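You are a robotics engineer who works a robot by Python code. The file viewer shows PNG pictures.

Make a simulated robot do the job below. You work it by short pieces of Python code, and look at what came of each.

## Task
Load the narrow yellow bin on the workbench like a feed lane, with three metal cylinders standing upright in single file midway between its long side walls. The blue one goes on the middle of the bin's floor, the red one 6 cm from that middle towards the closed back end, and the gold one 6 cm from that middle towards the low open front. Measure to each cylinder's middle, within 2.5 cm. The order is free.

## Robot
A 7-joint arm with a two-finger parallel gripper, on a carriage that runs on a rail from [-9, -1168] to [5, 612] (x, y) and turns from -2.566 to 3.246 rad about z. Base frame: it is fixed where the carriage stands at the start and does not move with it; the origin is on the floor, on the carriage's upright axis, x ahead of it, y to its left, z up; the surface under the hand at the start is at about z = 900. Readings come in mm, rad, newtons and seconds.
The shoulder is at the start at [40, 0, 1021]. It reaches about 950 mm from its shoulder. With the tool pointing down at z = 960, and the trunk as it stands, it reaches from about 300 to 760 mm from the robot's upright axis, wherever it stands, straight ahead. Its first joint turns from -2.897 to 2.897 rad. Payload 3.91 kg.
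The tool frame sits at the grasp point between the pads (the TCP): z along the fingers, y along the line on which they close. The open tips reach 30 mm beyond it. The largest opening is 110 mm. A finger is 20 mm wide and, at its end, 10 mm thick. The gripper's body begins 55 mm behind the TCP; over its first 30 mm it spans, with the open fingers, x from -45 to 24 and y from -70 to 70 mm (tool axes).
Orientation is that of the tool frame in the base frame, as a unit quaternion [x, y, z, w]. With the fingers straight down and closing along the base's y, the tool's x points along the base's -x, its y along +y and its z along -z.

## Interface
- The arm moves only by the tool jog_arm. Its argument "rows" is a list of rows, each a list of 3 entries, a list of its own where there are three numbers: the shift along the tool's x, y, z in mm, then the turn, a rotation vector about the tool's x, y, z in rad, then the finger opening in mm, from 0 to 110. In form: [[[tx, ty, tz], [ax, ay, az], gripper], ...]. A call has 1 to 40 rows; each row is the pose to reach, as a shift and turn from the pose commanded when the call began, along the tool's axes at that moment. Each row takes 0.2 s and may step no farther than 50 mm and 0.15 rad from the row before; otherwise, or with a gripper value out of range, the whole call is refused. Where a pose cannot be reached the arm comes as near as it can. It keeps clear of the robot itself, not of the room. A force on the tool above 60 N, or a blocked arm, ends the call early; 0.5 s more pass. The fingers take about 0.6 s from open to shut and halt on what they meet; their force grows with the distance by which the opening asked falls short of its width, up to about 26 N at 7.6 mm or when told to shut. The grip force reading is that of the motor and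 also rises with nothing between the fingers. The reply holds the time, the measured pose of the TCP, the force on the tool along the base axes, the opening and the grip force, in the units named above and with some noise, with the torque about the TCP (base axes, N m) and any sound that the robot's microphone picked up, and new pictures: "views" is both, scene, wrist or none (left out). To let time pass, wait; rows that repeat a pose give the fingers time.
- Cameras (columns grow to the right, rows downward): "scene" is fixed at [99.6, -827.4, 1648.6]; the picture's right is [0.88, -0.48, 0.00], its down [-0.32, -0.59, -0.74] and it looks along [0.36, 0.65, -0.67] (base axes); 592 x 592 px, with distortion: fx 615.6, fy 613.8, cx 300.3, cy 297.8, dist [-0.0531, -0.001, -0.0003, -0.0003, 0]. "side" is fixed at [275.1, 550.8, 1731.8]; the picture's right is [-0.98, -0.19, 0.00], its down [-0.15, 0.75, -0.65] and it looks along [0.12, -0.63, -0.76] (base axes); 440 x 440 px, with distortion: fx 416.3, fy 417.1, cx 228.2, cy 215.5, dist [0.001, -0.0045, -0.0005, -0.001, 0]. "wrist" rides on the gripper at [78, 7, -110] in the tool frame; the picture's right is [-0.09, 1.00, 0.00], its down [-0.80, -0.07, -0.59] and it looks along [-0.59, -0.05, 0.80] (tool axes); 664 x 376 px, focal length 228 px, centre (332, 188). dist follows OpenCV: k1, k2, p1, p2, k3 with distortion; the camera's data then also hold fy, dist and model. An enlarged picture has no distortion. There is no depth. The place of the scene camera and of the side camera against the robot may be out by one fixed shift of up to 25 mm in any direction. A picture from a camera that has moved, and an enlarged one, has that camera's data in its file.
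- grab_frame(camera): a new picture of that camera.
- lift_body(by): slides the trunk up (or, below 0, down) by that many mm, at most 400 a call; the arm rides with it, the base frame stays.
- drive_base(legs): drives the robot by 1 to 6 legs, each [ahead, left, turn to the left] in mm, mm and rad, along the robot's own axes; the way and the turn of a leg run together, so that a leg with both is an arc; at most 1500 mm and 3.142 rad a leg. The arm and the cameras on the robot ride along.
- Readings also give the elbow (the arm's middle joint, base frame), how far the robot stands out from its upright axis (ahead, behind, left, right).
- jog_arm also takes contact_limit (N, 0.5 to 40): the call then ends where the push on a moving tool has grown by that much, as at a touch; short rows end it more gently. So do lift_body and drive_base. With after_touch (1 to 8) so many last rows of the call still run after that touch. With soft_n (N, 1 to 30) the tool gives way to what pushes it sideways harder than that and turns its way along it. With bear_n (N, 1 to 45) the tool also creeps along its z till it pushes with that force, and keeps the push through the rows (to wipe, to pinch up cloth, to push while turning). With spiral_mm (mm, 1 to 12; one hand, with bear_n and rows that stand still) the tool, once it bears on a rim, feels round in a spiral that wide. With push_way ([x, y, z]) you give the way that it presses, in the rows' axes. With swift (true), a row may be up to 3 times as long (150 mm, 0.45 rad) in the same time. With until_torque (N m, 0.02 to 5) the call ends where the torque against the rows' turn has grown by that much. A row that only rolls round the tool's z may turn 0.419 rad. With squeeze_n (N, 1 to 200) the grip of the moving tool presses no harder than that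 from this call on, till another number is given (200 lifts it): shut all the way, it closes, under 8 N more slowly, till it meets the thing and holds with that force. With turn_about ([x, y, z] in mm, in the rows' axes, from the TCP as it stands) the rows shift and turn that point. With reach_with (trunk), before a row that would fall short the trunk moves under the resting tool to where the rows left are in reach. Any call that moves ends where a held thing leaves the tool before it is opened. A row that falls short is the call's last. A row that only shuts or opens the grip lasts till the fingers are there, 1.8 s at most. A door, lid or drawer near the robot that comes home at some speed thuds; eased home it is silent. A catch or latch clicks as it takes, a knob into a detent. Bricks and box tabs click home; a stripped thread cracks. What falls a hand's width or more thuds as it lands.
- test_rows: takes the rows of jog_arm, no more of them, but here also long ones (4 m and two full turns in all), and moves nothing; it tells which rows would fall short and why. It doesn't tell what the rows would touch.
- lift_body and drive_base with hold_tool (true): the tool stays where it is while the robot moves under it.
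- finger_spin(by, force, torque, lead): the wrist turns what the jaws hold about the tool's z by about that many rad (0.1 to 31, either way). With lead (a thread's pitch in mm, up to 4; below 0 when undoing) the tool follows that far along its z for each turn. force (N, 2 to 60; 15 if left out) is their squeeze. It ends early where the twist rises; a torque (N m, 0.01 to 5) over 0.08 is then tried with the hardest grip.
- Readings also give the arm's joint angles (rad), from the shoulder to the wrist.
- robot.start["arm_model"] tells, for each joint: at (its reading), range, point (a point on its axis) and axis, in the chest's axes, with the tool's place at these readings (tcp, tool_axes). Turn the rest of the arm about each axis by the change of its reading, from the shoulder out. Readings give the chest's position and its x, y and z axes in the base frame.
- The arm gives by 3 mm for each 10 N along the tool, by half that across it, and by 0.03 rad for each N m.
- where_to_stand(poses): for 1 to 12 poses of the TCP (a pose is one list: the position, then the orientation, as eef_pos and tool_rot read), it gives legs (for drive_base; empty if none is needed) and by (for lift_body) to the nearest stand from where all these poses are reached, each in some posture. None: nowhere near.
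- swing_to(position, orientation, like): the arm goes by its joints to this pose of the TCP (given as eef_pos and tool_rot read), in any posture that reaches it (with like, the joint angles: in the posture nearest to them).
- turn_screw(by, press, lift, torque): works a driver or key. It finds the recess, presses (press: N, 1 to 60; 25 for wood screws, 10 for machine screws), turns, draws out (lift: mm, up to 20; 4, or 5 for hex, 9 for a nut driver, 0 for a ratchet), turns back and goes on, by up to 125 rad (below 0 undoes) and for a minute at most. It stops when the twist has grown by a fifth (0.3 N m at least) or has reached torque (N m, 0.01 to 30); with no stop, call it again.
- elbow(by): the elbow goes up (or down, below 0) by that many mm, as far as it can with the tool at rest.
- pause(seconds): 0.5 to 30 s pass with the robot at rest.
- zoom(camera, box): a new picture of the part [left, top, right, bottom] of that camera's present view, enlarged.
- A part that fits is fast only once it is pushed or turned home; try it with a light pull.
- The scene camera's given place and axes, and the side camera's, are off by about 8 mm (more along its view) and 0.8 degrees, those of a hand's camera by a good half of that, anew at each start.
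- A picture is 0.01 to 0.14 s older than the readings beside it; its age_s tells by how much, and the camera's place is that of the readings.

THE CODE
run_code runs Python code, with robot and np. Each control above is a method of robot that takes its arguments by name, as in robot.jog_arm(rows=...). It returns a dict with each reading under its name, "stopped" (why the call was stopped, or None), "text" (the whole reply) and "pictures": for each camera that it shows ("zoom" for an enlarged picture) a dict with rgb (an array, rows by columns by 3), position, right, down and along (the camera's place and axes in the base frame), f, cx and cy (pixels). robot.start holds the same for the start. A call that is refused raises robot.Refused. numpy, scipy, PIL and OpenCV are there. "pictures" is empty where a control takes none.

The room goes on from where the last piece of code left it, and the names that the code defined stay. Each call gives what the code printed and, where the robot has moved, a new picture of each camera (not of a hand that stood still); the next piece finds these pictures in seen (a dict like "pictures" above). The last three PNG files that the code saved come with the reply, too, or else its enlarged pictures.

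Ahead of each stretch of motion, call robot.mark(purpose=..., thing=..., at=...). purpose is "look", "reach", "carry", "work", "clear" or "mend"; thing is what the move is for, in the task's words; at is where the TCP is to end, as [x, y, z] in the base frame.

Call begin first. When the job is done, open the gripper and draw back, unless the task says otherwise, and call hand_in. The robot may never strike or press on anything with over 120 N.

Request:
begin()

```text
The code runs in /workdir/runs/start0.
t: 0.0
eef_pos: [556.3, -62.3, 1205.1]
tool_rot: [0.0, 1.0, -0.001, 0.0]
ft_force: [0.4, -1.1, 0.2]
ft_torque: [-0.01, -0.02, 0.01]
grip_width: 109.8
grasp_force: 0.0
joint angles: [0.105, 0.335, -0.023, 1.223, 0.007, 1.583, -0.126]
elbow: [202.2, -16.2, 1366.8]
trunk travel left (down, up): [-466.0, 124.0]
robot x, y, heading: [-2.8, 2.0, -0.002]
stands out: [602.0, 209.0, 823.0, 1379.0]
chest position: [-0.4, 0.2, 1020.0]
chest axes: [[1.0, 0.0, 0.0], [0.0, 1.0, 0.0], [0.0, 0.0, 1.0]]
at 0 s; pictures: scene, wrist, side
```

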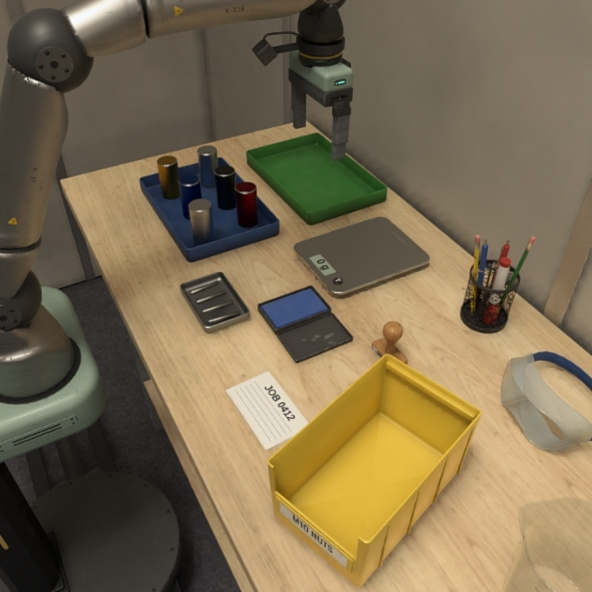

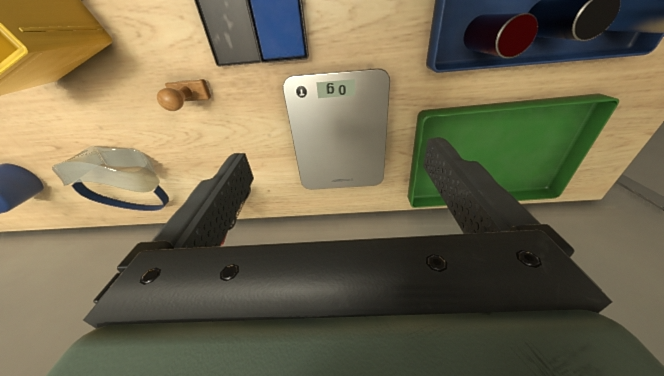

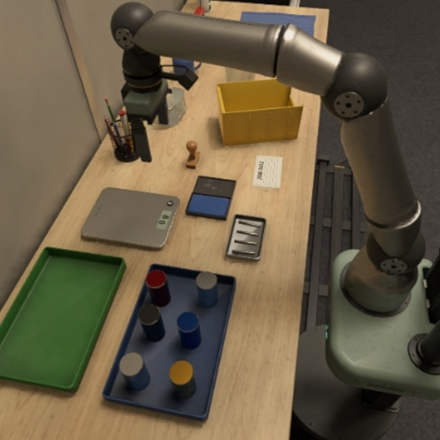

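```python
import numpy as np
from PIL import Image
print(robot.start.keys())
for k,v in robot.start.items():
    if k not in('pictures','text'): print(k,v)
for c,p in robot.start['pictures'].items():
    print(c,{k:v for k,v in p.items() if k!='rgb'})
z1=robot.zoom(camera='scene',box=[130,130,290,290])
z2=robot.zoom(camera='side',box=[90,260,250,420])
z3=robot.zoom(camera='scene',box=[255,345,495,585])
for i,z in enumerate([z1,z2,z3]):
    p=z['pictures']['zoom']; print({k:v for k,v in p.items() if k!='rgb'},p['rgb'].shape)
    Image.fromarray(p['rgb']).save(f'z{i}.png')
```

```text
dict_keys(['stopped', 'text', 't', 'eef_pos', 'tool_rot', 'ft_force', 'ft_torque', 'grip_width', 'grasp_force', 'joint angles', 'elbow', 'trunk travel left (down, up)', 'robot x, y, heading', 'stands out', 'chest position', 'chest axes', 'pictures', 'arm_model'])
stopped None
t 0.0
eef_pos [556.3, -62.3, 1205.1]
tool_rot [0.0, 1.0, -0.001, 0.0]
ft_force [0.4, -1.1, 0.2]
ft_torque [-0.01, -0.02, 0.01]
grip_width 109.8
grasp_force 0.0
joint angles [0.105, 0.335, -0.023, 1.223, 0.007, 1.583, -0.126]
elbow [202.2, -16.2, 1366.8]
trunk travel left (down, up) [-466.0, 124.0]
robot x, y, heading [-2.8, 2.0, -0.002]
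stands out [602.0, 209.0, 823.0, 1379.0]
chest position [-0.4, 0.2, 1020.0]
chest axes [[1.0, 0.0, 0.0], [0.0, 1.0, 0.0], [0.0, 0.0, 1.0]]
arm_model {'at': [0.10472, 0.33563, -0.02321, 1.22295, 0.00768, 1.58301, -0.12654], 'range': [[-2.86234, 2.86234], [-1.46608, 2.05949], [-2.56563, 2.56563], [0.03491, 2.56563], [-2.86234, 2.86234], [-2.00713, 2.00713], [-3.00197, 3.00197]], 'point': [[40.0, 0.0, -160.0], [40.0, 0.0, 0.0], [77.4, -3.9, 107.6], [199.9, -17.7, 346.3], [313.7, -31.9, 385.5], [556.6, -62.8, 388.5], [556.6, -62.8, 318.5]], 'axis': [[0.0, 0.0, -1.0], [0.1045, 0.9945, 0.0], [0.3276, -0.0344, 0.9442], [0.1263, 0.992, -0.0076], [0.9919, -0.1262, 0.0123], [0.1262, 0.992, 0.0], [0.0, 0.0, -1.0]], 'slides': [False, False, False, False, False, False, False], 'tcp': [556.6, -62.8, 183.5], 'tool_axes': [[-1.0, 0.0001, 0.0], [0.0001, 1.0, 0.0], [0.0, 0.0, -1.0]]}
scene {'position': array([  99.6, -827.4, 1648.6]), 'right': array([ 0.8783, -0.4782,  0.    ]), 'down': array([-0.3203, -0.5882, -0.7426]), 'along': array([ 0.3551,  0.6522, -0.6697]), 'f': 615.6, 'cx': 300.3, 'cy': 297.8, 'fy': 613.8, 'dist': array([-0.0531, -0.001 , -0.0003, -0.0003,  0.    ]), 'model': 'radial', 'age_s': 0.044}
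wrist {'position': array([ 478.3,  -55.7, 1314.4]), 'right': array([0.0887, 0.996 , 0.0016]), 'down': array([ 0.8016, -0.0723,  0.5935]), 'along': array([ 0.5913, -0.0514, -0.8048]), 'f': 228.2, 'cx': 332.0, 'cy': 188.0, 'age_s': 0.034}
side {'position': array([ 275.1,  550.8, 1731.8]), 'right': array([-0.9817, -0.1904,  0.    ]), 'down': array([-0.1454,  0.7499, -0.6454]), 'along': array([ 0.1229, -0.6336, -0.7639]), 'f': 416.3, 'cx': 228.2, 'cy': 215.5, 'fy': 417.1, 'dist': array([ 0.001 , -0.0045, -0.0005, -0.001 ,  0.    ]), 'model': 'radial', 'age_s': 0.033}
{'position': array([  99.6, -827.4, 1648.6]), 'right': array([ 0.8783, -0.4782,  0.    ]), 'down': array([-0.3203, -0.5882, -0.7426]), 'along': array([ 0.3551,  0.6522, -0.6697]), 'f': 2252.8, 'cx': 628.7, 'cy': 620.5, 'age_s': 0.044} (592, 592, 3)
{'position': array([ 275.1,  550.8, 1731.8]), 'right': array([-0.9817, -0.1904,  0.    ]), 'down': array([-0.1454,  0.7499, -0.6454]), 'along': array([ 0.1229, -0.6336, -0.7639]), 'f': 1144.7, 'cx': 379.6, 'cy': -122.1, 'age_s': 0.033} (440, 440, 3)
{'position': array([  99.6, -827.4, 1648.6]), 'right': array([ 0.8783, -0.4782,  0.    ]), 'down': array([-0.3203, -0.5882, -0.7426]), 'along': array([ 0.3551,  0.6522, -0.6697]), 'f': 1480.9, 'cx': 112.5, 'cy': -114.0, 'age_s': 0.044} (592, 592, 3)
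at 0 s; pictures: z0.png, z1.png, z2.png
```

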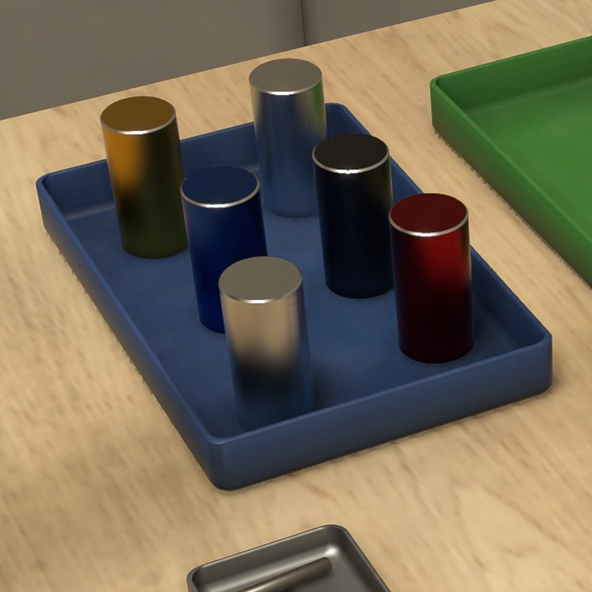

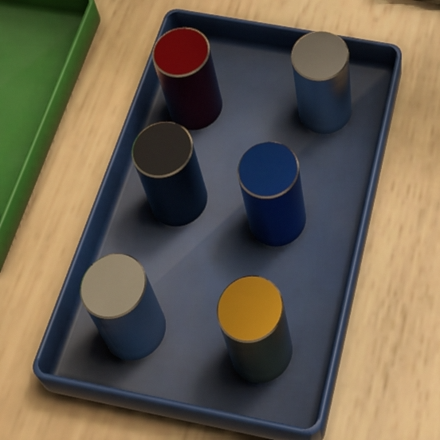

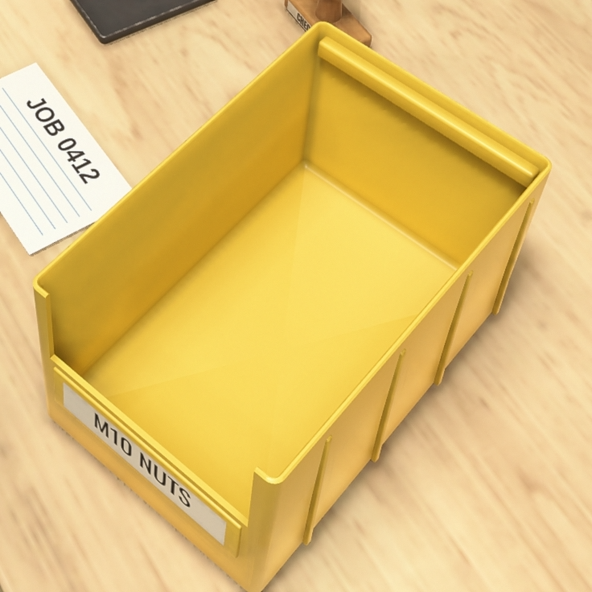

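```python
Z={'sc_tray':z1['pictures']['zoom'],'si_tray':z2['pictures']['zoom'],'sc_bin':z3['pictures']['zoom']}
def zm(name,cam,box,up=1):
    p=robot.zoom(camera=cam,box=box)['pictures']['zoom']; Z[name]=p
    im=Image.fromarray(p['rgb'])
    if up!=1: im=im.resize((im.width*up,im.height*up),Image.BICUBIC)
    im.save(name+'.png'); print(name,p['rgb'].shape,p['f'],p['cx'],p['cy'])
zm('si_bin','side',[205,60,315,170],2)
zm('si_hand','side',[100,70,200,170],2)
zm('sc_hand','scene',[260,50,380,170],2)
```

```text
si_bin (440, 440, 3) 1663.9 92.5 620.7
si_hand (440, 440, 3) 1834.2 564.0 639.6
sc_hand (592, 592, 3) 2976.0 199.7 1212.7
at 0 s; pictures: si_bin.png, si_hand.png, sc_hand.png
```

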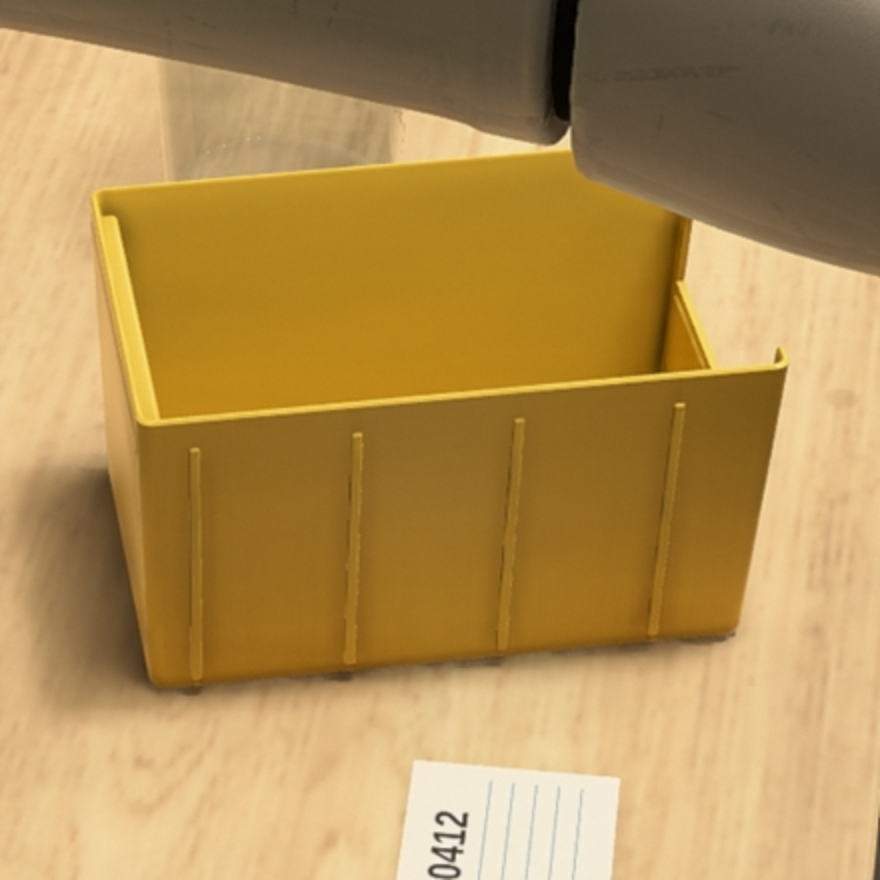

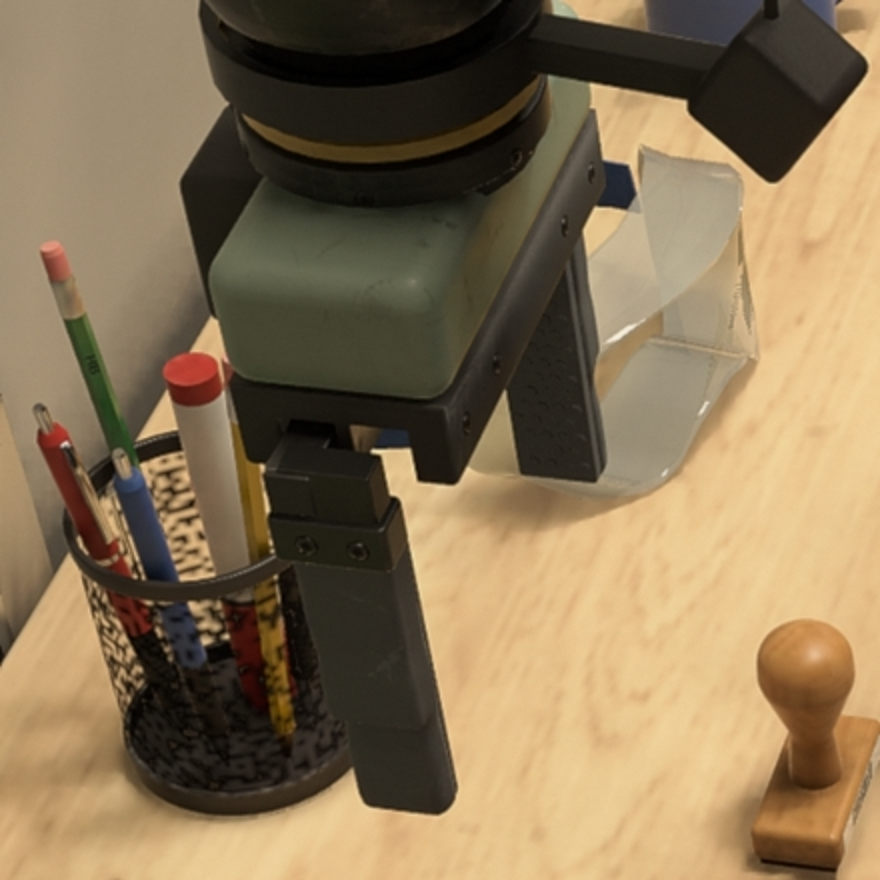

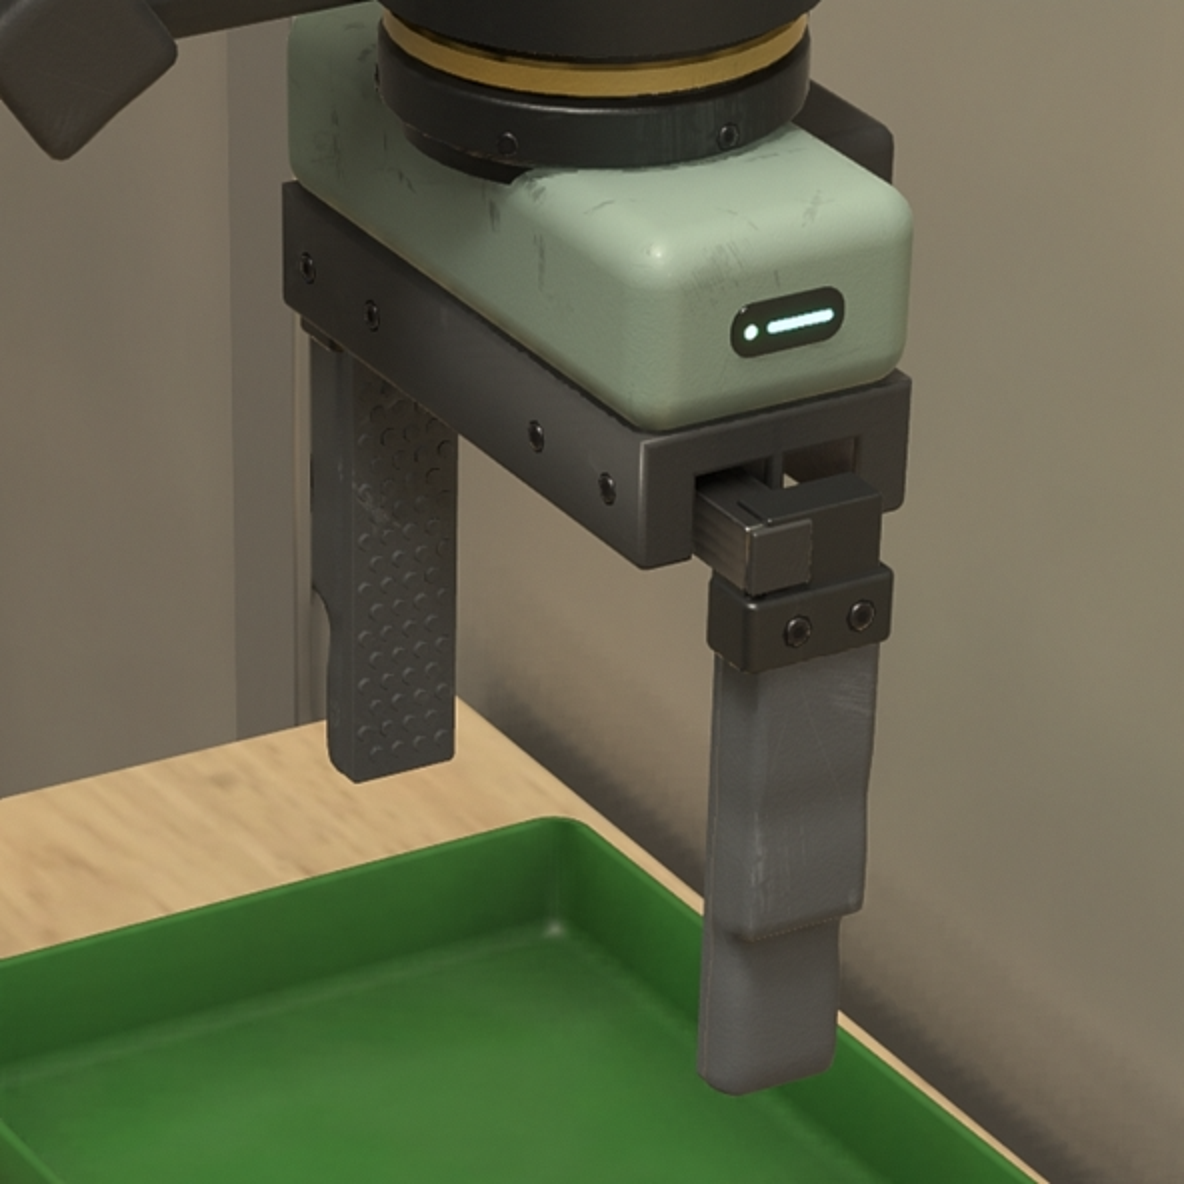

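```python
import cv2
from scipy.spatial.transform import Rotation as Rot
from scipy.optimize import least_squares
def Rm(p): return np.stack([p['right'],p['down'],p['along']],1)
def ray(p,uv):
    u,v=uv
    if 'dist' in p:
        K=np.array([[p['f'],0,p['cx']],[0,p['fy'],p['cy']],[0,0,1]])
        x,y=cv2.undistortPoints(np.array([[[u,v]]],float),K,np.array(p['dist']))[0,0]
    else: x,y=(u-p['cx'])/p['f'],(v-p['cy'])/p['f']
    d=Rm(p)@np.array([x,y,1.]); return np.array(p['position'],float),d/np.linalg.norm(d)
def proj(p,X):
    c=Rm(p).T@(np.array(X,float)-p['position'])
    x,y=c[0]/c[2],c[1]/c[2]
    if 'dist' in p:
        k1,k2,p1,p2,k3=p['dist']; r=x*x+y*y; s=1+k1*r+k2*r*r+k3*r**3
        x,y=x*s+2*p1*x*y+p2*(r+2*x*x),y*s+p1*(r+2*y*y)+2*p2*x*y
    return np.array([p['f']*x+p['cx'],p.get('fy',p['f'])*y+p['cy']])
def tri(*rs):
    A=np.zeros((3,3));b=np.zeros(3)
    for o,d in rs:
        M=np.eye(3)-np.outer(d,d);A+=M;b+=M@o
    X=np.linalg.solve(A,b)
    return X,[round(float(np.linalg.norm(np.cross(X-o,d))),1) for o,d in rs]
def onz(p,uv,z):
    o,d=ray(p,uv);return o+d*(z-o[2])/d[2]
np.set_printoptions(precision=1,suppress=True)
tops={'gold':((138.5,115),(251,308)),'blue':((220.5,187),(269,170)),'red':((428.5,214.5),(182,52)),'black':((351,153),(163,149)),'silv_near':((261,279),(320,56)),'silv_far':((286,76),(114,286))}
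for k,(a,b) in tops.items(): print(k,*tri(ray(Z['sc_tray'],a),ray(Z['si_tray'],b)))
h=lambda u,v:(u/2,v/2)
print('bin back+y',*tri(ray(Z['sc_bin'],(322,24)),ray(Z['si_bin'],h(140,424))))
print('bin back-y',*tri(ray(Z['sc_bin'],(550,163)),ray(Z['si_bin'],h(94,192))))
print('bin front+y',*tri(ray(Z['sc_bin'],(35,281)),ray(Z['si_bin'],h(786,366))))
print('tip+y',proj(Z['sc_hand'],[546.3,-7.3,1175])*2,proj(Z['sc_hand'],[566.3,-7.3,1175])*2)
print('tip-y',proj(Z['sc_hand'],[546.3,-127.3,1175])*2,proj(Z['sc_hand'],[566.3,-127.3,1175])*2)
print('tip+y',proj(Z['si_hand'],[546.3,2.7,1175])*2,proj(Z['si_hand'],[566.3,2.7,1175])*2)
print('tip-y',proj(Z['si_hand'],[546.3,-117.3,1175])*2,proj(Z['si_hand'],[566.3,-117.3,1175])*2)
zm('sc_mid','scene',[245,195,445,395],2)
zm('si_mid','side',[70,130,290,350],2)
zm('w_mid','wrist',[150,0,550,226],2)
```

```text
gold [ 403.2  311.9 1003.5] [1.1, 1.1]
blue [ 416.3  218.  1002.3] [0.7, 0.7]
red [ 503.7  138.8 1002. ] [0.2, 0.2]
black [ 492.7  216.9 1002.5] [0.5, 0.5]
silv_near [ 402.2  123.1 1002.4] [0.7, 0.7]
silv_far [ 493.8  314.8 1003. ] [0.4, 0.4]
bin back+y [ 472.9 -387.5 1035. ] [0.0, 0.0]
bin back-y [ 518.8 -523.8 1036. ] [0.8, 0.8]
bin front+y [ 256.7 -460.8 1037.3] [0.5, 0.5]
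tip+y [400.4 813.1] [503.1 786.9]
tip-y [ 766.8 1128.4] [ 875.3 1097.6]
tip+y [391.2 864.6] [304.3 852.6]
tip-y [549.7 526. ] [469.9 516.1]
sc_mid (592, 592, 3) 1809.4 163.7 304.2
si_mid (440, 440, 3) 832.9 316.0 170.9
w_mid (376, 664, 3) 378.9 302.1 312.1
at 0 s; pictures: sc_mid.png, si_mid.png, w_mid.png
```

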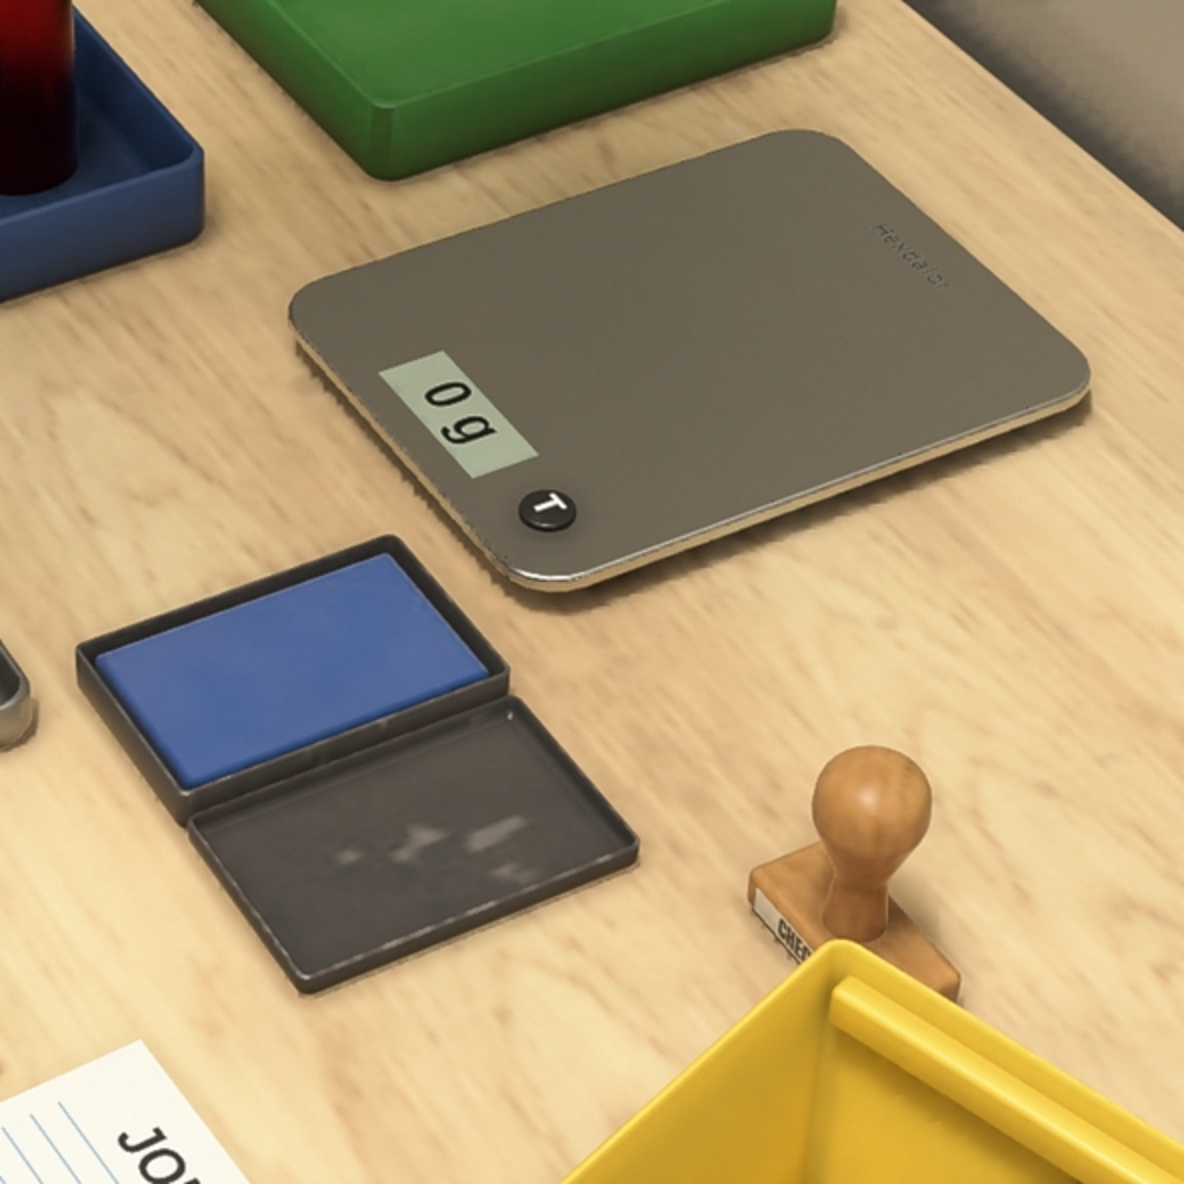

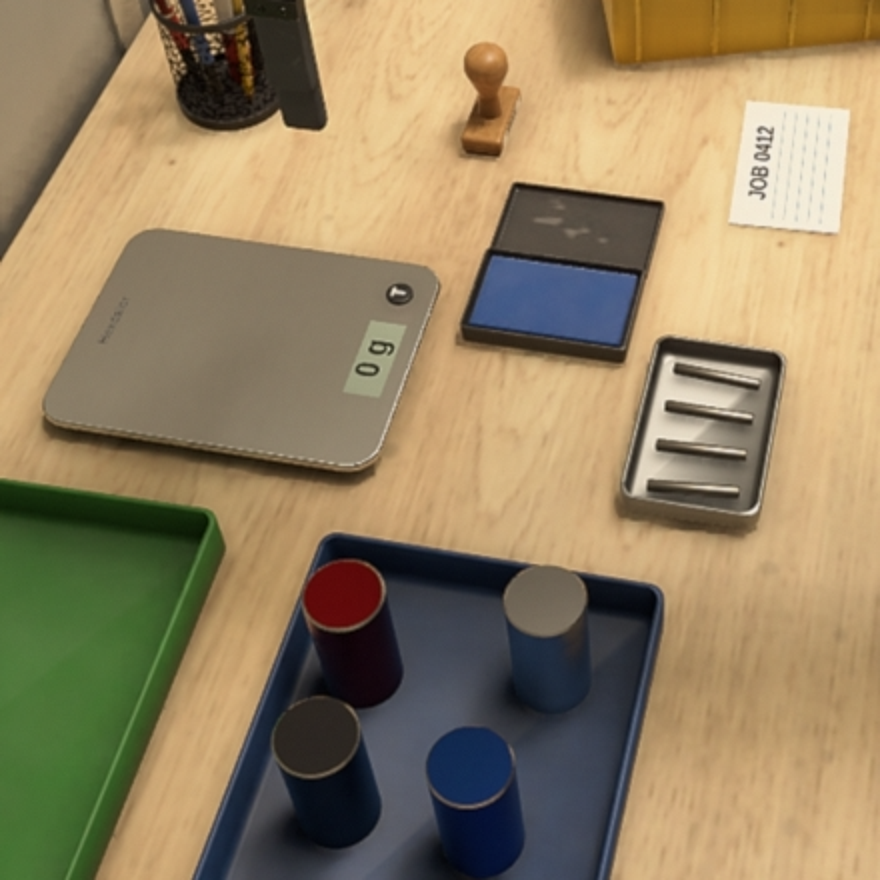

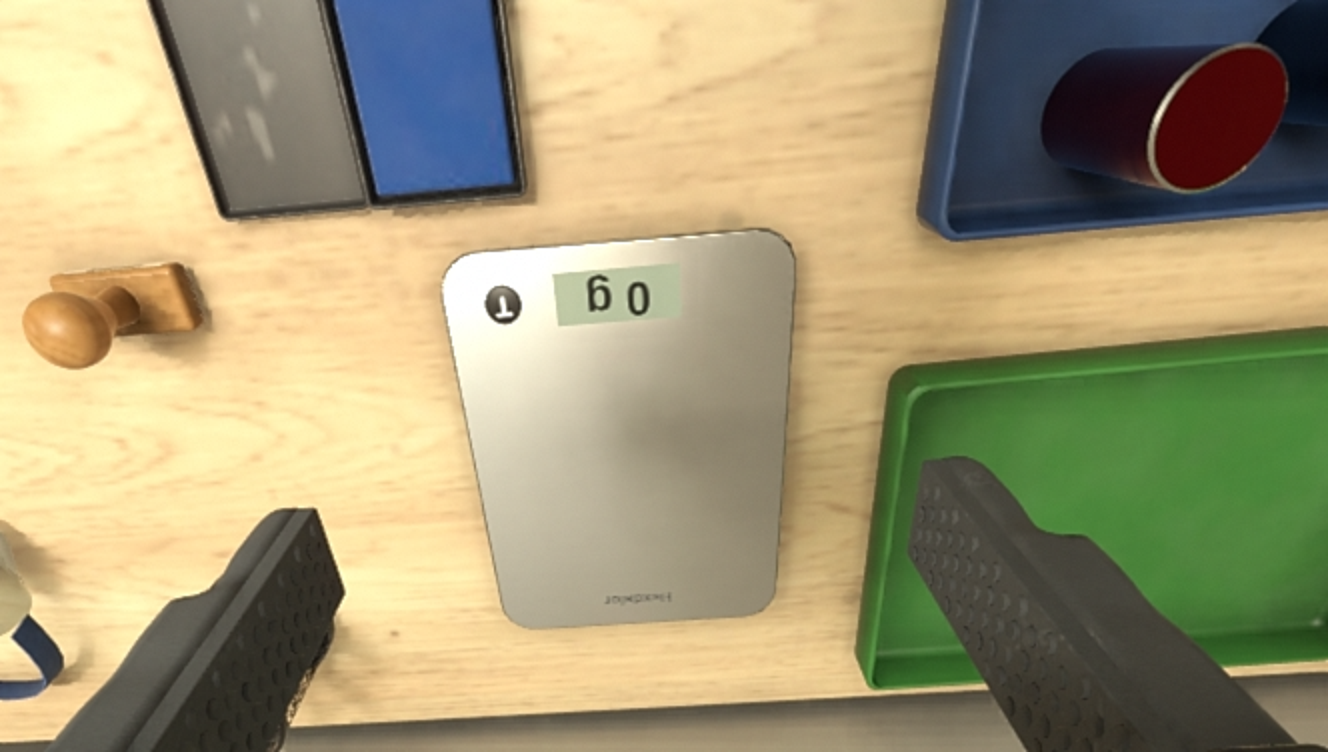

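```python
S0=robot.start
def pose(r): return np.array(r['eef_pos'],float),Rot.from_quat(r['tool_rot']).as_matrix()
for n in Z: Z[n]['cam']={'sc':'scene','si':'side','w_':'wrist'}[n[:2]]
for c in ['scene','side','wrist']:
    Z[c+'0']=dict(S0['pictures'][c]); Z[c+'0']['cam']=c
obs=[] # (pointname, picture, uv, sigma px)
known={}
def add(n,pic,uv,s=1.0,up=1): obs.append((n,pic,np.array(uv,float)/up,s))
for k,(a,b) in tops.items(): add(k,'sc_tray',a,1.5);add(k,'si_tray',b,1.2)
add('red','w_mid',(1219,117),1.5,2)
add('black','wrist0',(596,17),2)
for n,a,b,c in [('T',(548,507),(399,293),(503,304)),('d1',(378,372),(378,397),(679,263)),('d2',(444,351),(344,392),(681,317)),('d3',(538,455),(371,320),(559,326)),('d4',(472,478),(407,324),(553,274)),('ball',(872,803),(485,64),(67,330)),('lid',(637,843),(514,184),(224,217)),('pad',(390,535),(462,325),(524,192))]:
    add(n,'sc_mid',a,1.2,2);add(n,'si_mid',b,.7,2);add(n,'w_mid',c,.8,2)
add('card','sc_mid',(141,1041),1,2);add('card','si_mid',(730,223),.7,2)
add('card2','sc_bin',(30,254),1);add('card2','si_bin',(620,778),1,2)
add('b1','sc_bin',(322,24),2);add('b1','si_bin',(140,424),2,2)
add('b2','sc_bin',(550,163),2);add('b2','si_bin',(94,192),2,2)
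add('b3','sc_bin',(35,281),2);add('b3','si_bin',(786,366),2,2)
P0,R0=pose(S0)
for n,t in {'f++':(10,55,30),'f-+':(-10,55,30),'f+-':(10,-55,30),'f--':(-10,-55,30)}.items(): known[n]=P0+R0@np.array(t)
add('f++','sc_hand',(356,783),2,2);add('f-+','sc_hand',(455,759),2,2);add('f+-','sc_hand',(699,1077),3,2)
add('f+-','si_hand',(596,482),1.5,2);add('f--','si_hand',(520,474),1.5,2);add('f++','si_hand',(457,794),2.5,2)
add('f+-','w_mid',(316,508),2,2);add('f--','w_mid',(345,594),2,2);add('f++','w_mid',(922,461),2,2);add('f-+','w_mid',(908,551),2,2)
CI={'scene':0,'side':1,'wrist':2}
def corr(p,c,cam=None):
    cam=cam or p['cam']; i=CI[cam]; q=dict(p); R=Rm(p)
    R2=R@Rot.from_rotvec(c[6*i+3:6*i+6]).as_matrix()
    q['position']=p['position']+R@c[6*i:6*i+3]+(c[18:21] if i<2 else 0)
    q['right'],q['down'],q['along']=R2.T; return q
samez=[['gold','blue','red','black','silv_near','silv_far'],['b1','b2','b3'],['d1','d2','d3','d4'],['card','card2']]
def bundle():
    global C,PTS
    names=sorted({o[0] for o in obs}-set(known))
    X0=[tri(*[ray(Z[o[1]],o[2]) for o in obs if o[0]==n])[0] for n in names]
    sg=np.array([5,5,8,.009,.009,.009]*2+[2.5,2.5,4,.005,.005,.005]+[14]*3)
    def f(x):
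        c=x[:21]*sg;P=dict(zip(names,x[21:].reshape(-1,3)));P.update(known)
        cs={k:corr(Z[k],c) for k in {o[1] for o in obs}}
        r=[(proj(cs[pic],P[n])-uv)/s for n,pic,uv,s in obs]
        for g in samez:
            zz=np.array([P[n][2] for n in g]); r.append((zz-zz.mean())/0.7)
        return np.concatenate(r+[x[:21]])
    s=least_squares(f,np.r_[np.zeros(21),np.ravel(X0)],loss='soft_l1',f_scale=2)
    C=s.x[:21]*sg;PTS=dict(zip(names,s.x[21:].reshape(-1,3)))
    cov=np.linalg.inv(s.jac.T@s.jac);sd=np.sqrt(np.diag(cov))[21:].reshape(-1,3)
    print('cost',s.cost,'cam',np.round(s.x[:21],2))
    for n,d in zip(names,sd): print(n,PTS[n],d)
    r=f(s.x)
    for i,o in enumerate(obs):
        if np.abs(r[2*i:2*i+2]).max()>1.8: print('res',o[0],o[1],r[2*i:2*i+2])
bundle()
```

```text
cost 16.501666190255506 cam [-0.2  0.3  0.7  0.1  0.8  0.3 -0.2 -0.3 -0.4 -0.5 -0.8  0.9 -0.7 -0.7
  3.9  0.3 -0.8 -1.3  0.3  0.5 -0.5]
T [ 572.1 -115.7  922.1] [1.1 1.  2.4]
b1 [ 483.5 -380.  1023.9] [1.6 2.2 2.2]
b2 [ 529.5 -516.5 1024.1] [1.9 2.9 2.2]
b3 [ 266.8 -451.4 1024.2] [2.3 2.6 2.2]
ball [ 557.3 -299.1  962.8] [1.2 1.6 2.2]
black [507.4 225.2 990.3] [1.3 2.1 2.1]
blue [430.4 226.7 990.2] [1.4 2.2 2.1]
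card [ 373.3 -233.4  904.2] [1.5 1.6 2.6]
card2 [ 304.5 -362.   904.1] [2.  2.1 2.8]
d1 [561.2 -31.7 920.6] [1.1 1.  2.3]
d2 [584.6 -31.9 920.5] [1.2 1.  2.3]
d3 [584.1 -90.9 920.5] [1.2 1.  2.3]
d4 [560.5 -91.  920.7] [1.1 1.  2.3]
gold [417.8 321.3 990.5] [1.6 2.7 2.2]
lid [ 526.2 -239.3  909.4] [1.2 1.4 2.5]
pad [526.7 -99.5 917.8] [1.  1.  2.4]
red [517.7 146.8 990.3] [1.1 1.7 2. ]
silv_far [509.1 323.9 990.3] [1.6 2.7 2.2]
silv_near [415.6 131.5 990.4] [1.3 1.7 2. ]
at 0 s; pictures: none, as the robot has not moved
```

```python
for n in known: print(n,proj(Z['w_mid'],known[n])*2)
for tz,ty,tx in [(30,55,10),(25,55,10),(20,55,10),(15,55,10),(10,55,10),(30,58,10)]:
    for n,t in {'f++':(tx,ty,tz),'f-+':(-tx,ty,tz),'f+-':(tx,-ty,tz),'f--':(-tx,-ty,tz)}.items(): known[n]=P0+R0@np.array(t)
    import io,contextlib
    b=io.StringIO()
    with contextlib.redirect_stdout(b): bundle()
    L=b.getvalue().split('\n'); print(tz,ty,L[0]); print('   ',[l for l in L if l.startswith(('red','card ','res'))])
print(tri(ray(Z['sc_hand'],h(356,783)),ray(Z['si_hand'],h(457,794))))
print(tri(ray(Z['sc_hand'],h(699,1077)),ray(Z['si_hand'],h(596,482))))
# screws on the rail
sc=[(307,268),(372,315),(536,436),(607,488)]; si=[(466,423),(497,363),(565,225),(591,174)]; w=[(529,259),(436,262),(229,272),(150,276)]
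for a,b,c in zip(sc,si,w):
    o,d=ray(Z['wrist0'],c)
    print(tri(ray(Z['sc_hand'],h(*a)),ray(Z['si_hand'],h(*b))), R0.T@(o+d*(P0[0]-24-o[0])/d[0]-P0))
```

```text
f++ [876.9 463.8]
f-+ [865.3 550.7]
f+- [333.  508.9]
f-- [360.3 589.7]
30 55 cost 16.501666190255506 cam [-0.2  0.3  0.7  0.1  0.8  0.3 -0.2 -0.3 -0.4 -0.5 -0.8  0.9 -0.7 -0.7
    ['card [ 373.3 -233.4  904.2] [1.5 1.6 2.6]', 'red [517.7 146.8 990.3] [1.1 1.7 2. ]']
25 55 cost 14.442171238304297 cam [-0.2  0.2  0.7  0.1  0.8  0.3 -0.2 -0.3 -0.4 -0.5 -0.8  0.9 -0.7  0.4
    ['card [ 373.6 -233.3  909.2] [1.5 1.6 2.6]', 'red [517.8 146.7 995.4] [1.1 1.7 2. ]']
20 55 cost 13.854725101259886 cam [-0.2  0.2  0.7  0.1  0.9  0.2 -0.2 -0.4 -0.4 -0.5 -0.8  1.  -0.7  1.5
    ['card [ 373.8 -233.3  914.3] [1.5 1.6 2.6]', 'red [ 517.9  146.6 1000.4] [1.1 1.7 2. ]']
15 55 cost 14.478765601417594 cam [-0.3  0.1  0.7  0.2  0.9  0.2 -0.2 -0.5 -0.4 -0.5 -0.8  1.  -0.7  2.6
    ['card [ 373.9 -233.2  919.3] [1.5 1.6 2.6]', 'red [ 518.   146.6 1005.5] [1.1 1.7 2. ]']
10 55 cost 16.24872182752125 cam [-0.3  0.   0.7  0.2  0.9  0.2 -0.2 -0.6 -0.4 -0.5 -0.9  1.  -0.7  3.8
    ['card [ 374.1 -233.1  924.4] [1.5 1.6 2.6]', 'red [ 518.   146.5 1010.5] [1.1 1.7 2. ]']
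30 58 cost 18.46054900306161 cam [ 0.4  1.2 -0.9  0.4  0.5  0.3 -0.5  0.8 -2.3 -0.2 -0.5  0.7 -0.7 -0.5
    ['card [ 369.3 -237.1  902. ] [1.6 1.6 3. ]', 'red [515.5 150.6 989.5] [1.1 1.9 2.2]']
(array([ 534.9,  -12. , 1185. ]), [0.5, 0.5])
(array([ 535.6, -123.6, 1185. ]), [0.2, 0.2])
(array([ 522. ,  -21.4, 1278.7]), [0.1, 0.1]) [ 24.   52.7 -73. ]
(array([ 522.1,  -42.1, 1278.6]), [0.3, 0.3]) [ 24.   29.4 -72.3]
(array([ 522.6,  -92.1, 1278.5]), [0.3, 0.3]) [ 24.  -27.2 -71.8]
(array([ 522.9, -112.2, 1278.2]), [0.5, 0.5]) [ 24.  -50.4 -71.6]
at 0 s; pictures: none, as the robot has not moved
```

```python
for n,t in {'f++':(10,55,30),'f-+':(-10,55,30),'f+-':(10,-55,30),'f--':(-10,-55,30)}.items(): known[n]=P0+R0@np.array(t)
for i,(a,b,c) in enumerate(zip(sc,si,w)):
    add(f's{i}','sc_hand',a,1.2,2);add(f's{i}','si_hand',b,1,2);add(f's{i}','wrist0',c,1)
samez.append(['s0','s1','s2','s3'])
bundle()
for i in range(4): print(R0.T@(PTS[f's{i}']-P0))
cz=lambda n:corr(Z[n],C)
p=cz('sc_tray')
for n,(l,r,bot) in {'red':((389,214),(468,214),(436,362)),'gold':((101,115),(176.5,115),(156,257)),'black':((313,153),(389.5,153),(360,298))}.items():
    X=PTS[n];D=np.linalg.norm(onz(p,l,X[2])-onz(p,r,X[2]))
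    best=min(np.arange(890,930,.25),key=lambda z:abs(max(proj(p,[X[0]+D/2*np.cos(a),X[1]+D/2*np.sin(a),z])[1] for a in np.linspace(0,6.28,90))-bot[1]))
    print(n,D,best,X[2]-best)
p=cz('sc_bin');q=cz('si_bin')
zt=PTS['card'][2]
print('b4',onz(p,(275,483),PTS['b1'][2]))
print('floor back +y',onz(p,(305,162),zt+3),'front outer',onz(p,(49,418),zt),onz(p,(257,594),zt))
print('outer bottom',onz(q,h(152,688),zt),onz(q,h(738,634),zt))
```

```text
cost 17.77832426494537 cam [-0.2  0.3  0.9  0.2  0.7  0.3 -0.2 -0.4 -0.3 -0.4 -0.7  0.9 -0.6 -0.7
  3.9  0.3 -1.  -1.4  0.4  0.5 -0.6]
T [ 571.8 -115.7  923.1] [1.1 1.  1.9]
b1 [ 483.5 -379.5 1024.7] [1.6 2.1 1.9]
b2 [ 529.1 -515.5 1024.9] [1.9 2.6 1.9]
b3 [ 267.5 -450.9 1025. ] [2.1 2.5 1.9]
ball [ 557.  -298.8  963.7] [1.1 1.5 1.7]
black [507.3 224.4 991.2] [1.3 1.8 1.7]
blue [430.5 225.9 991.1] [1.4 1.9 1.7]
card [ 373.7 -233.2  905.3] [1.5 1.5 2.1]
card2 [ 305.1 -361.5  905.3] [1.8 2.  2.2]
d1 [560.9 -31.9 921.6] [1.1 1.  1.8]
d2 [584.3 -32.1 921.5] [1.1 1.  1.8]
d3 [583.8 -91.  921.5] [1.1 1.  1.8]
d4 [560.2 -91.1 921.7] [1.  1.  1.8]
gold [418.  320.3 991.4] [1.6 2.3 1.8]
lid [ 526.  -239.1  910.5] [1.1 1.4 2. ]
pad [526.5 -99.5 918.9] [1.  1.  1.9]
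red [517.6 146.3 991.2] [1.1 1.5 1.6]
s0 [ 533.1  -17.2 1268.5] [0.6 0.6 0.6]
s1 [ 533.   -37.9 1268.4] [0.5 0.6 0.6]
s2 [ 533.2  -87.4 1268.3] [0.5 0.6 0.5]
s3 [ 533.3 -107.8 1268.3] [0.5 0.6 0.5]
silv_far [509.  322.8 991.3] [1.5 2.3 1.8]
silv_near [415.8 130.9 991.2] [1.2 1.6 1.6]
[ 23.2  44.9 -63.5]
[ 23.3  24.3 -63.3]
[ 23.1 -25.3 -63.2]
[ 23.  -45.6 -63.1]
red 42.22463939034243 909.75 81.42246177497896
gold 42.923987271271656 910.75 80.68659190485323
black 42.476951501268964 909.5 81.71565455296081
b4 [ 312.7 -588.5 1024.7]
floor back +y [ 480.1 -385.4  908.3] front outer [ 268.6 -456.9  905.3] [ 314.9 -585.8  905.3]
outer bottom [ 482.3 -380.1  905.3] [ 269.6 -449.8  905.3]
at 0 s; pictures: none, as the robot has not moved
```

```python
from scipy.spatial.transform import Slerp
BC=np.array([398.2,-483.6]); YAW=np.radians(18.4); AX=np.array([np.cos(YAW),np.sin(YAW)]); LAT=np.array([-AX[1],AX[0]])
def Rdown(y): return Rot.from_euler('z',y).as_matrix()@np.diag([-1.,1,-1])
CMD={'p':P0.copy(),'R':R0.copy(),'g':110.}
def curve(pts,rad):
    pts=[np.array(p,float) for p in pts]; out=[pts[0]]
    for i in range(1,len(pts)-1):
        a,b,c=pts[i-1:i+2]; r1,r2=rad[i-1]
        s=b+(a-b)/np.linalg.norm(a-b)*r1; e=b+(c-b)/np.linalg.norm(c-b)*r2
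        out+=[(1-t)**2*s+2*t*(1-t)*b+t*t*e for t in np.linspace(0,1,30)]
    out.append(pts[-1]); out=np.array(out)
    return out,np.r_[0,np.cumsum(np.linalg.norm(np.diff(out,axis=0),axis=1))]
def plan(pts,rad=(),R=None,g=None,step=42,ramp=3,gspan=(0,1),rspan=(0,1)):
    P,s=curve([CMD['p']]+list(pts),rad); L=s[-1]
    for n in range(1,41):
        v=np.minimum(1,np.minimum(np.arange(1,n+1),np.arange(n,0,-1))/(ramp+1))
        if v.sum()*step>=L: break
    u=np.cumsum(v)/v.sum(); R=CMD['R'] if R is None else R; g=CMD['g'] if g is None else g
    rv=Rot.from_matrix(CMD['R'].T@R).as_rotvec(); rows=[];W=[]
    for t in u:
        X=np.array([np.interp(t*L,s,P[:,k]) for k in range(3)]);W.append(X)
        tg=np.clip((t-gspan[0])/(gspan[1]-gspan[0]),0,1); tr=np.clip((t-rspan[0])/(rspan[1]-rspan[0]),0,1)
        rows.append([(CMD['R'].T@(X-CMD['p'])).tolist(),(rv*tr).tolist(),float(CMD['g']+(g-CMD['g'])*tg)])
    return rows,dict(p=W[-1],R=R,g=g),np.array(W)
def show(r): print({k:r.get(k) for k in('stopped','t','eef_pos','tool_rot','ft_force','ft_torque','grip_width','grasp_force')})
def run(pl,**kw):
    global last
    last=robot.jog_arm(rows=pl[0],**kw); show(last)
    if last['stopped']:
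        p,R=pose(last); CMD.update(p=p,R=R); print(last['text'])
    else: CMD.update(pl[1])
    return last
RL=Rdown(YAW)
# reach test for all places (moves nothing)
T=[[517.6,146.3,983],[517.6,146.3,1150],[*(BC+60*AX),1150],[*(BC+60*AX),980],[*(BC-60*AX),980],[*(BC-60*AX),1150],[418,320,1150],[418,320,983]]
rv=Rot.from_matrix(R0.T@RL).as_rotvec().tolist()
print(robot.test_rows(rows=[[(R0.T@(np.array(t)-P0)).tolist(),rv,64] for t in T])['text'])
robot.mark(purpose='reach',thing='red cylinder',at=[517.6,146.3,984])
r=run(plan([[517.6,146.3,1130],[517.6,146.3,1050]],[(110,65)],R=RL,g=64,gspan=(0,.8),rspan=(0,.85)))
```

```text
every row is in reach
{'stopped': None, 't': 2.4, 'eef_pos': [517.6, 147.9, 1049.3], 'tool_rot': [-0.159, 0.987, 0.0, -0.002], 'ft_force': [0.1, 0.1, 0.2], 'ft_torque': [0.01, 0.0, 0.01], 'grip_width': 65.0, 'grasp_force': 0.1}
at 2 s; pictures: scene, wrist, side
```

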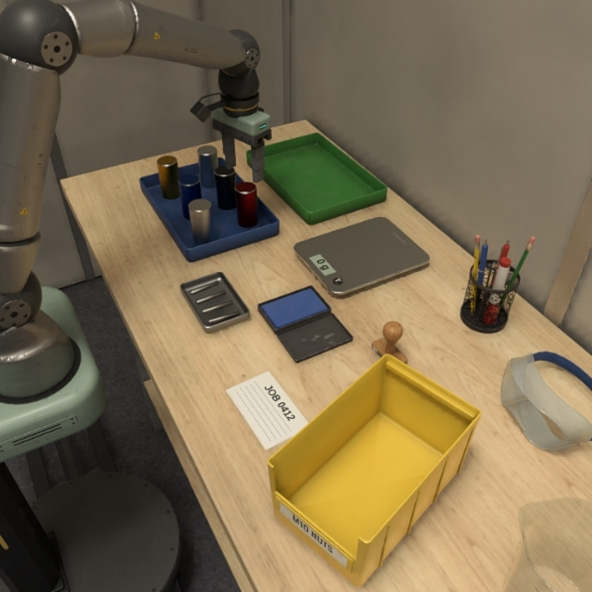

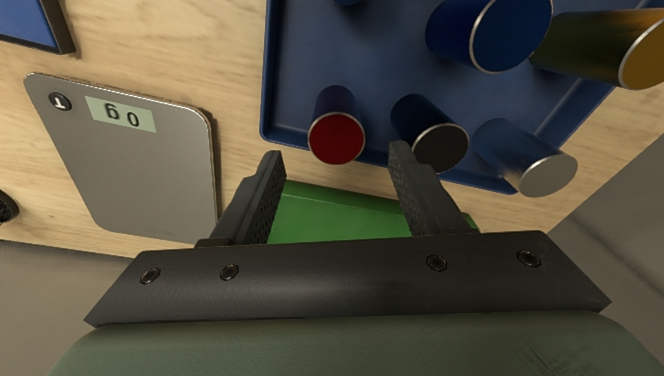

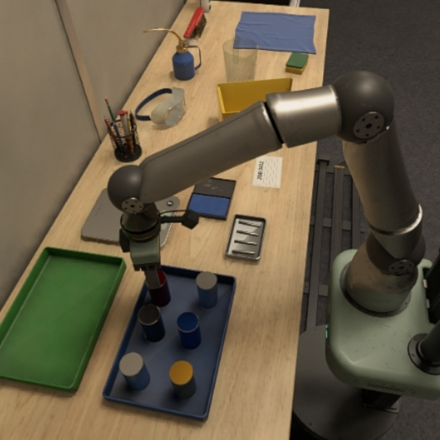

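```python
from PIL import ImageDraw
def overlay(name,cam,box,circles,up=2,fing=True,pts=()):
    r=robot.zoom(camera=cam,box=box); p=r['pictures']['zoom']; p['cam']=cam; Z[name]=p; q=corr(p,C)
    im=Image.fromarray(p['rgb']); im=im.resize((im.width*up,im.height*up),Image.BICUBIC); d=ImageDraw.Draw(im)
    def dot(X,c,s=1.5):
        u,v=proj(q,X)*up; d.ellipse([u-s,v-s,u+s,v+s],fill=c)
    for X in circles:
        dot(X,'lime')
        for a in np.linspace(0,2*np.pi,16,endpoint=False): dot(np.array(X)+21*np.array([np.cos(a),np.sin(a),0]),'lime')
    for X in pts: dot(X,'cyan',2.5)
    if fing:
        rr=r if 'eef_pos' in r else last
        P,R=pose(rr); g=rr['grip_width']/2
        for sx in(-10,10):
            for sy in(-g,g): dot(P+R@np.array([sx,sy,30]),'magenta',2.5)
        print(rr['eef_pos'],'eef_pos' in r)
    im.save(name+'.png')
cyl=[PTS[k] for k in tops]
overlay('w_1','wrist',[240,0,620,215],cyl)
overlay('sc_1','scene',[180,120,290,230],cyl)
```

```text
[517.6, 147.9, 1049.3] False
[517.6, 147.9, 1049.3] False
at 2 s; pictures: w_1.png, sc_1.png
```

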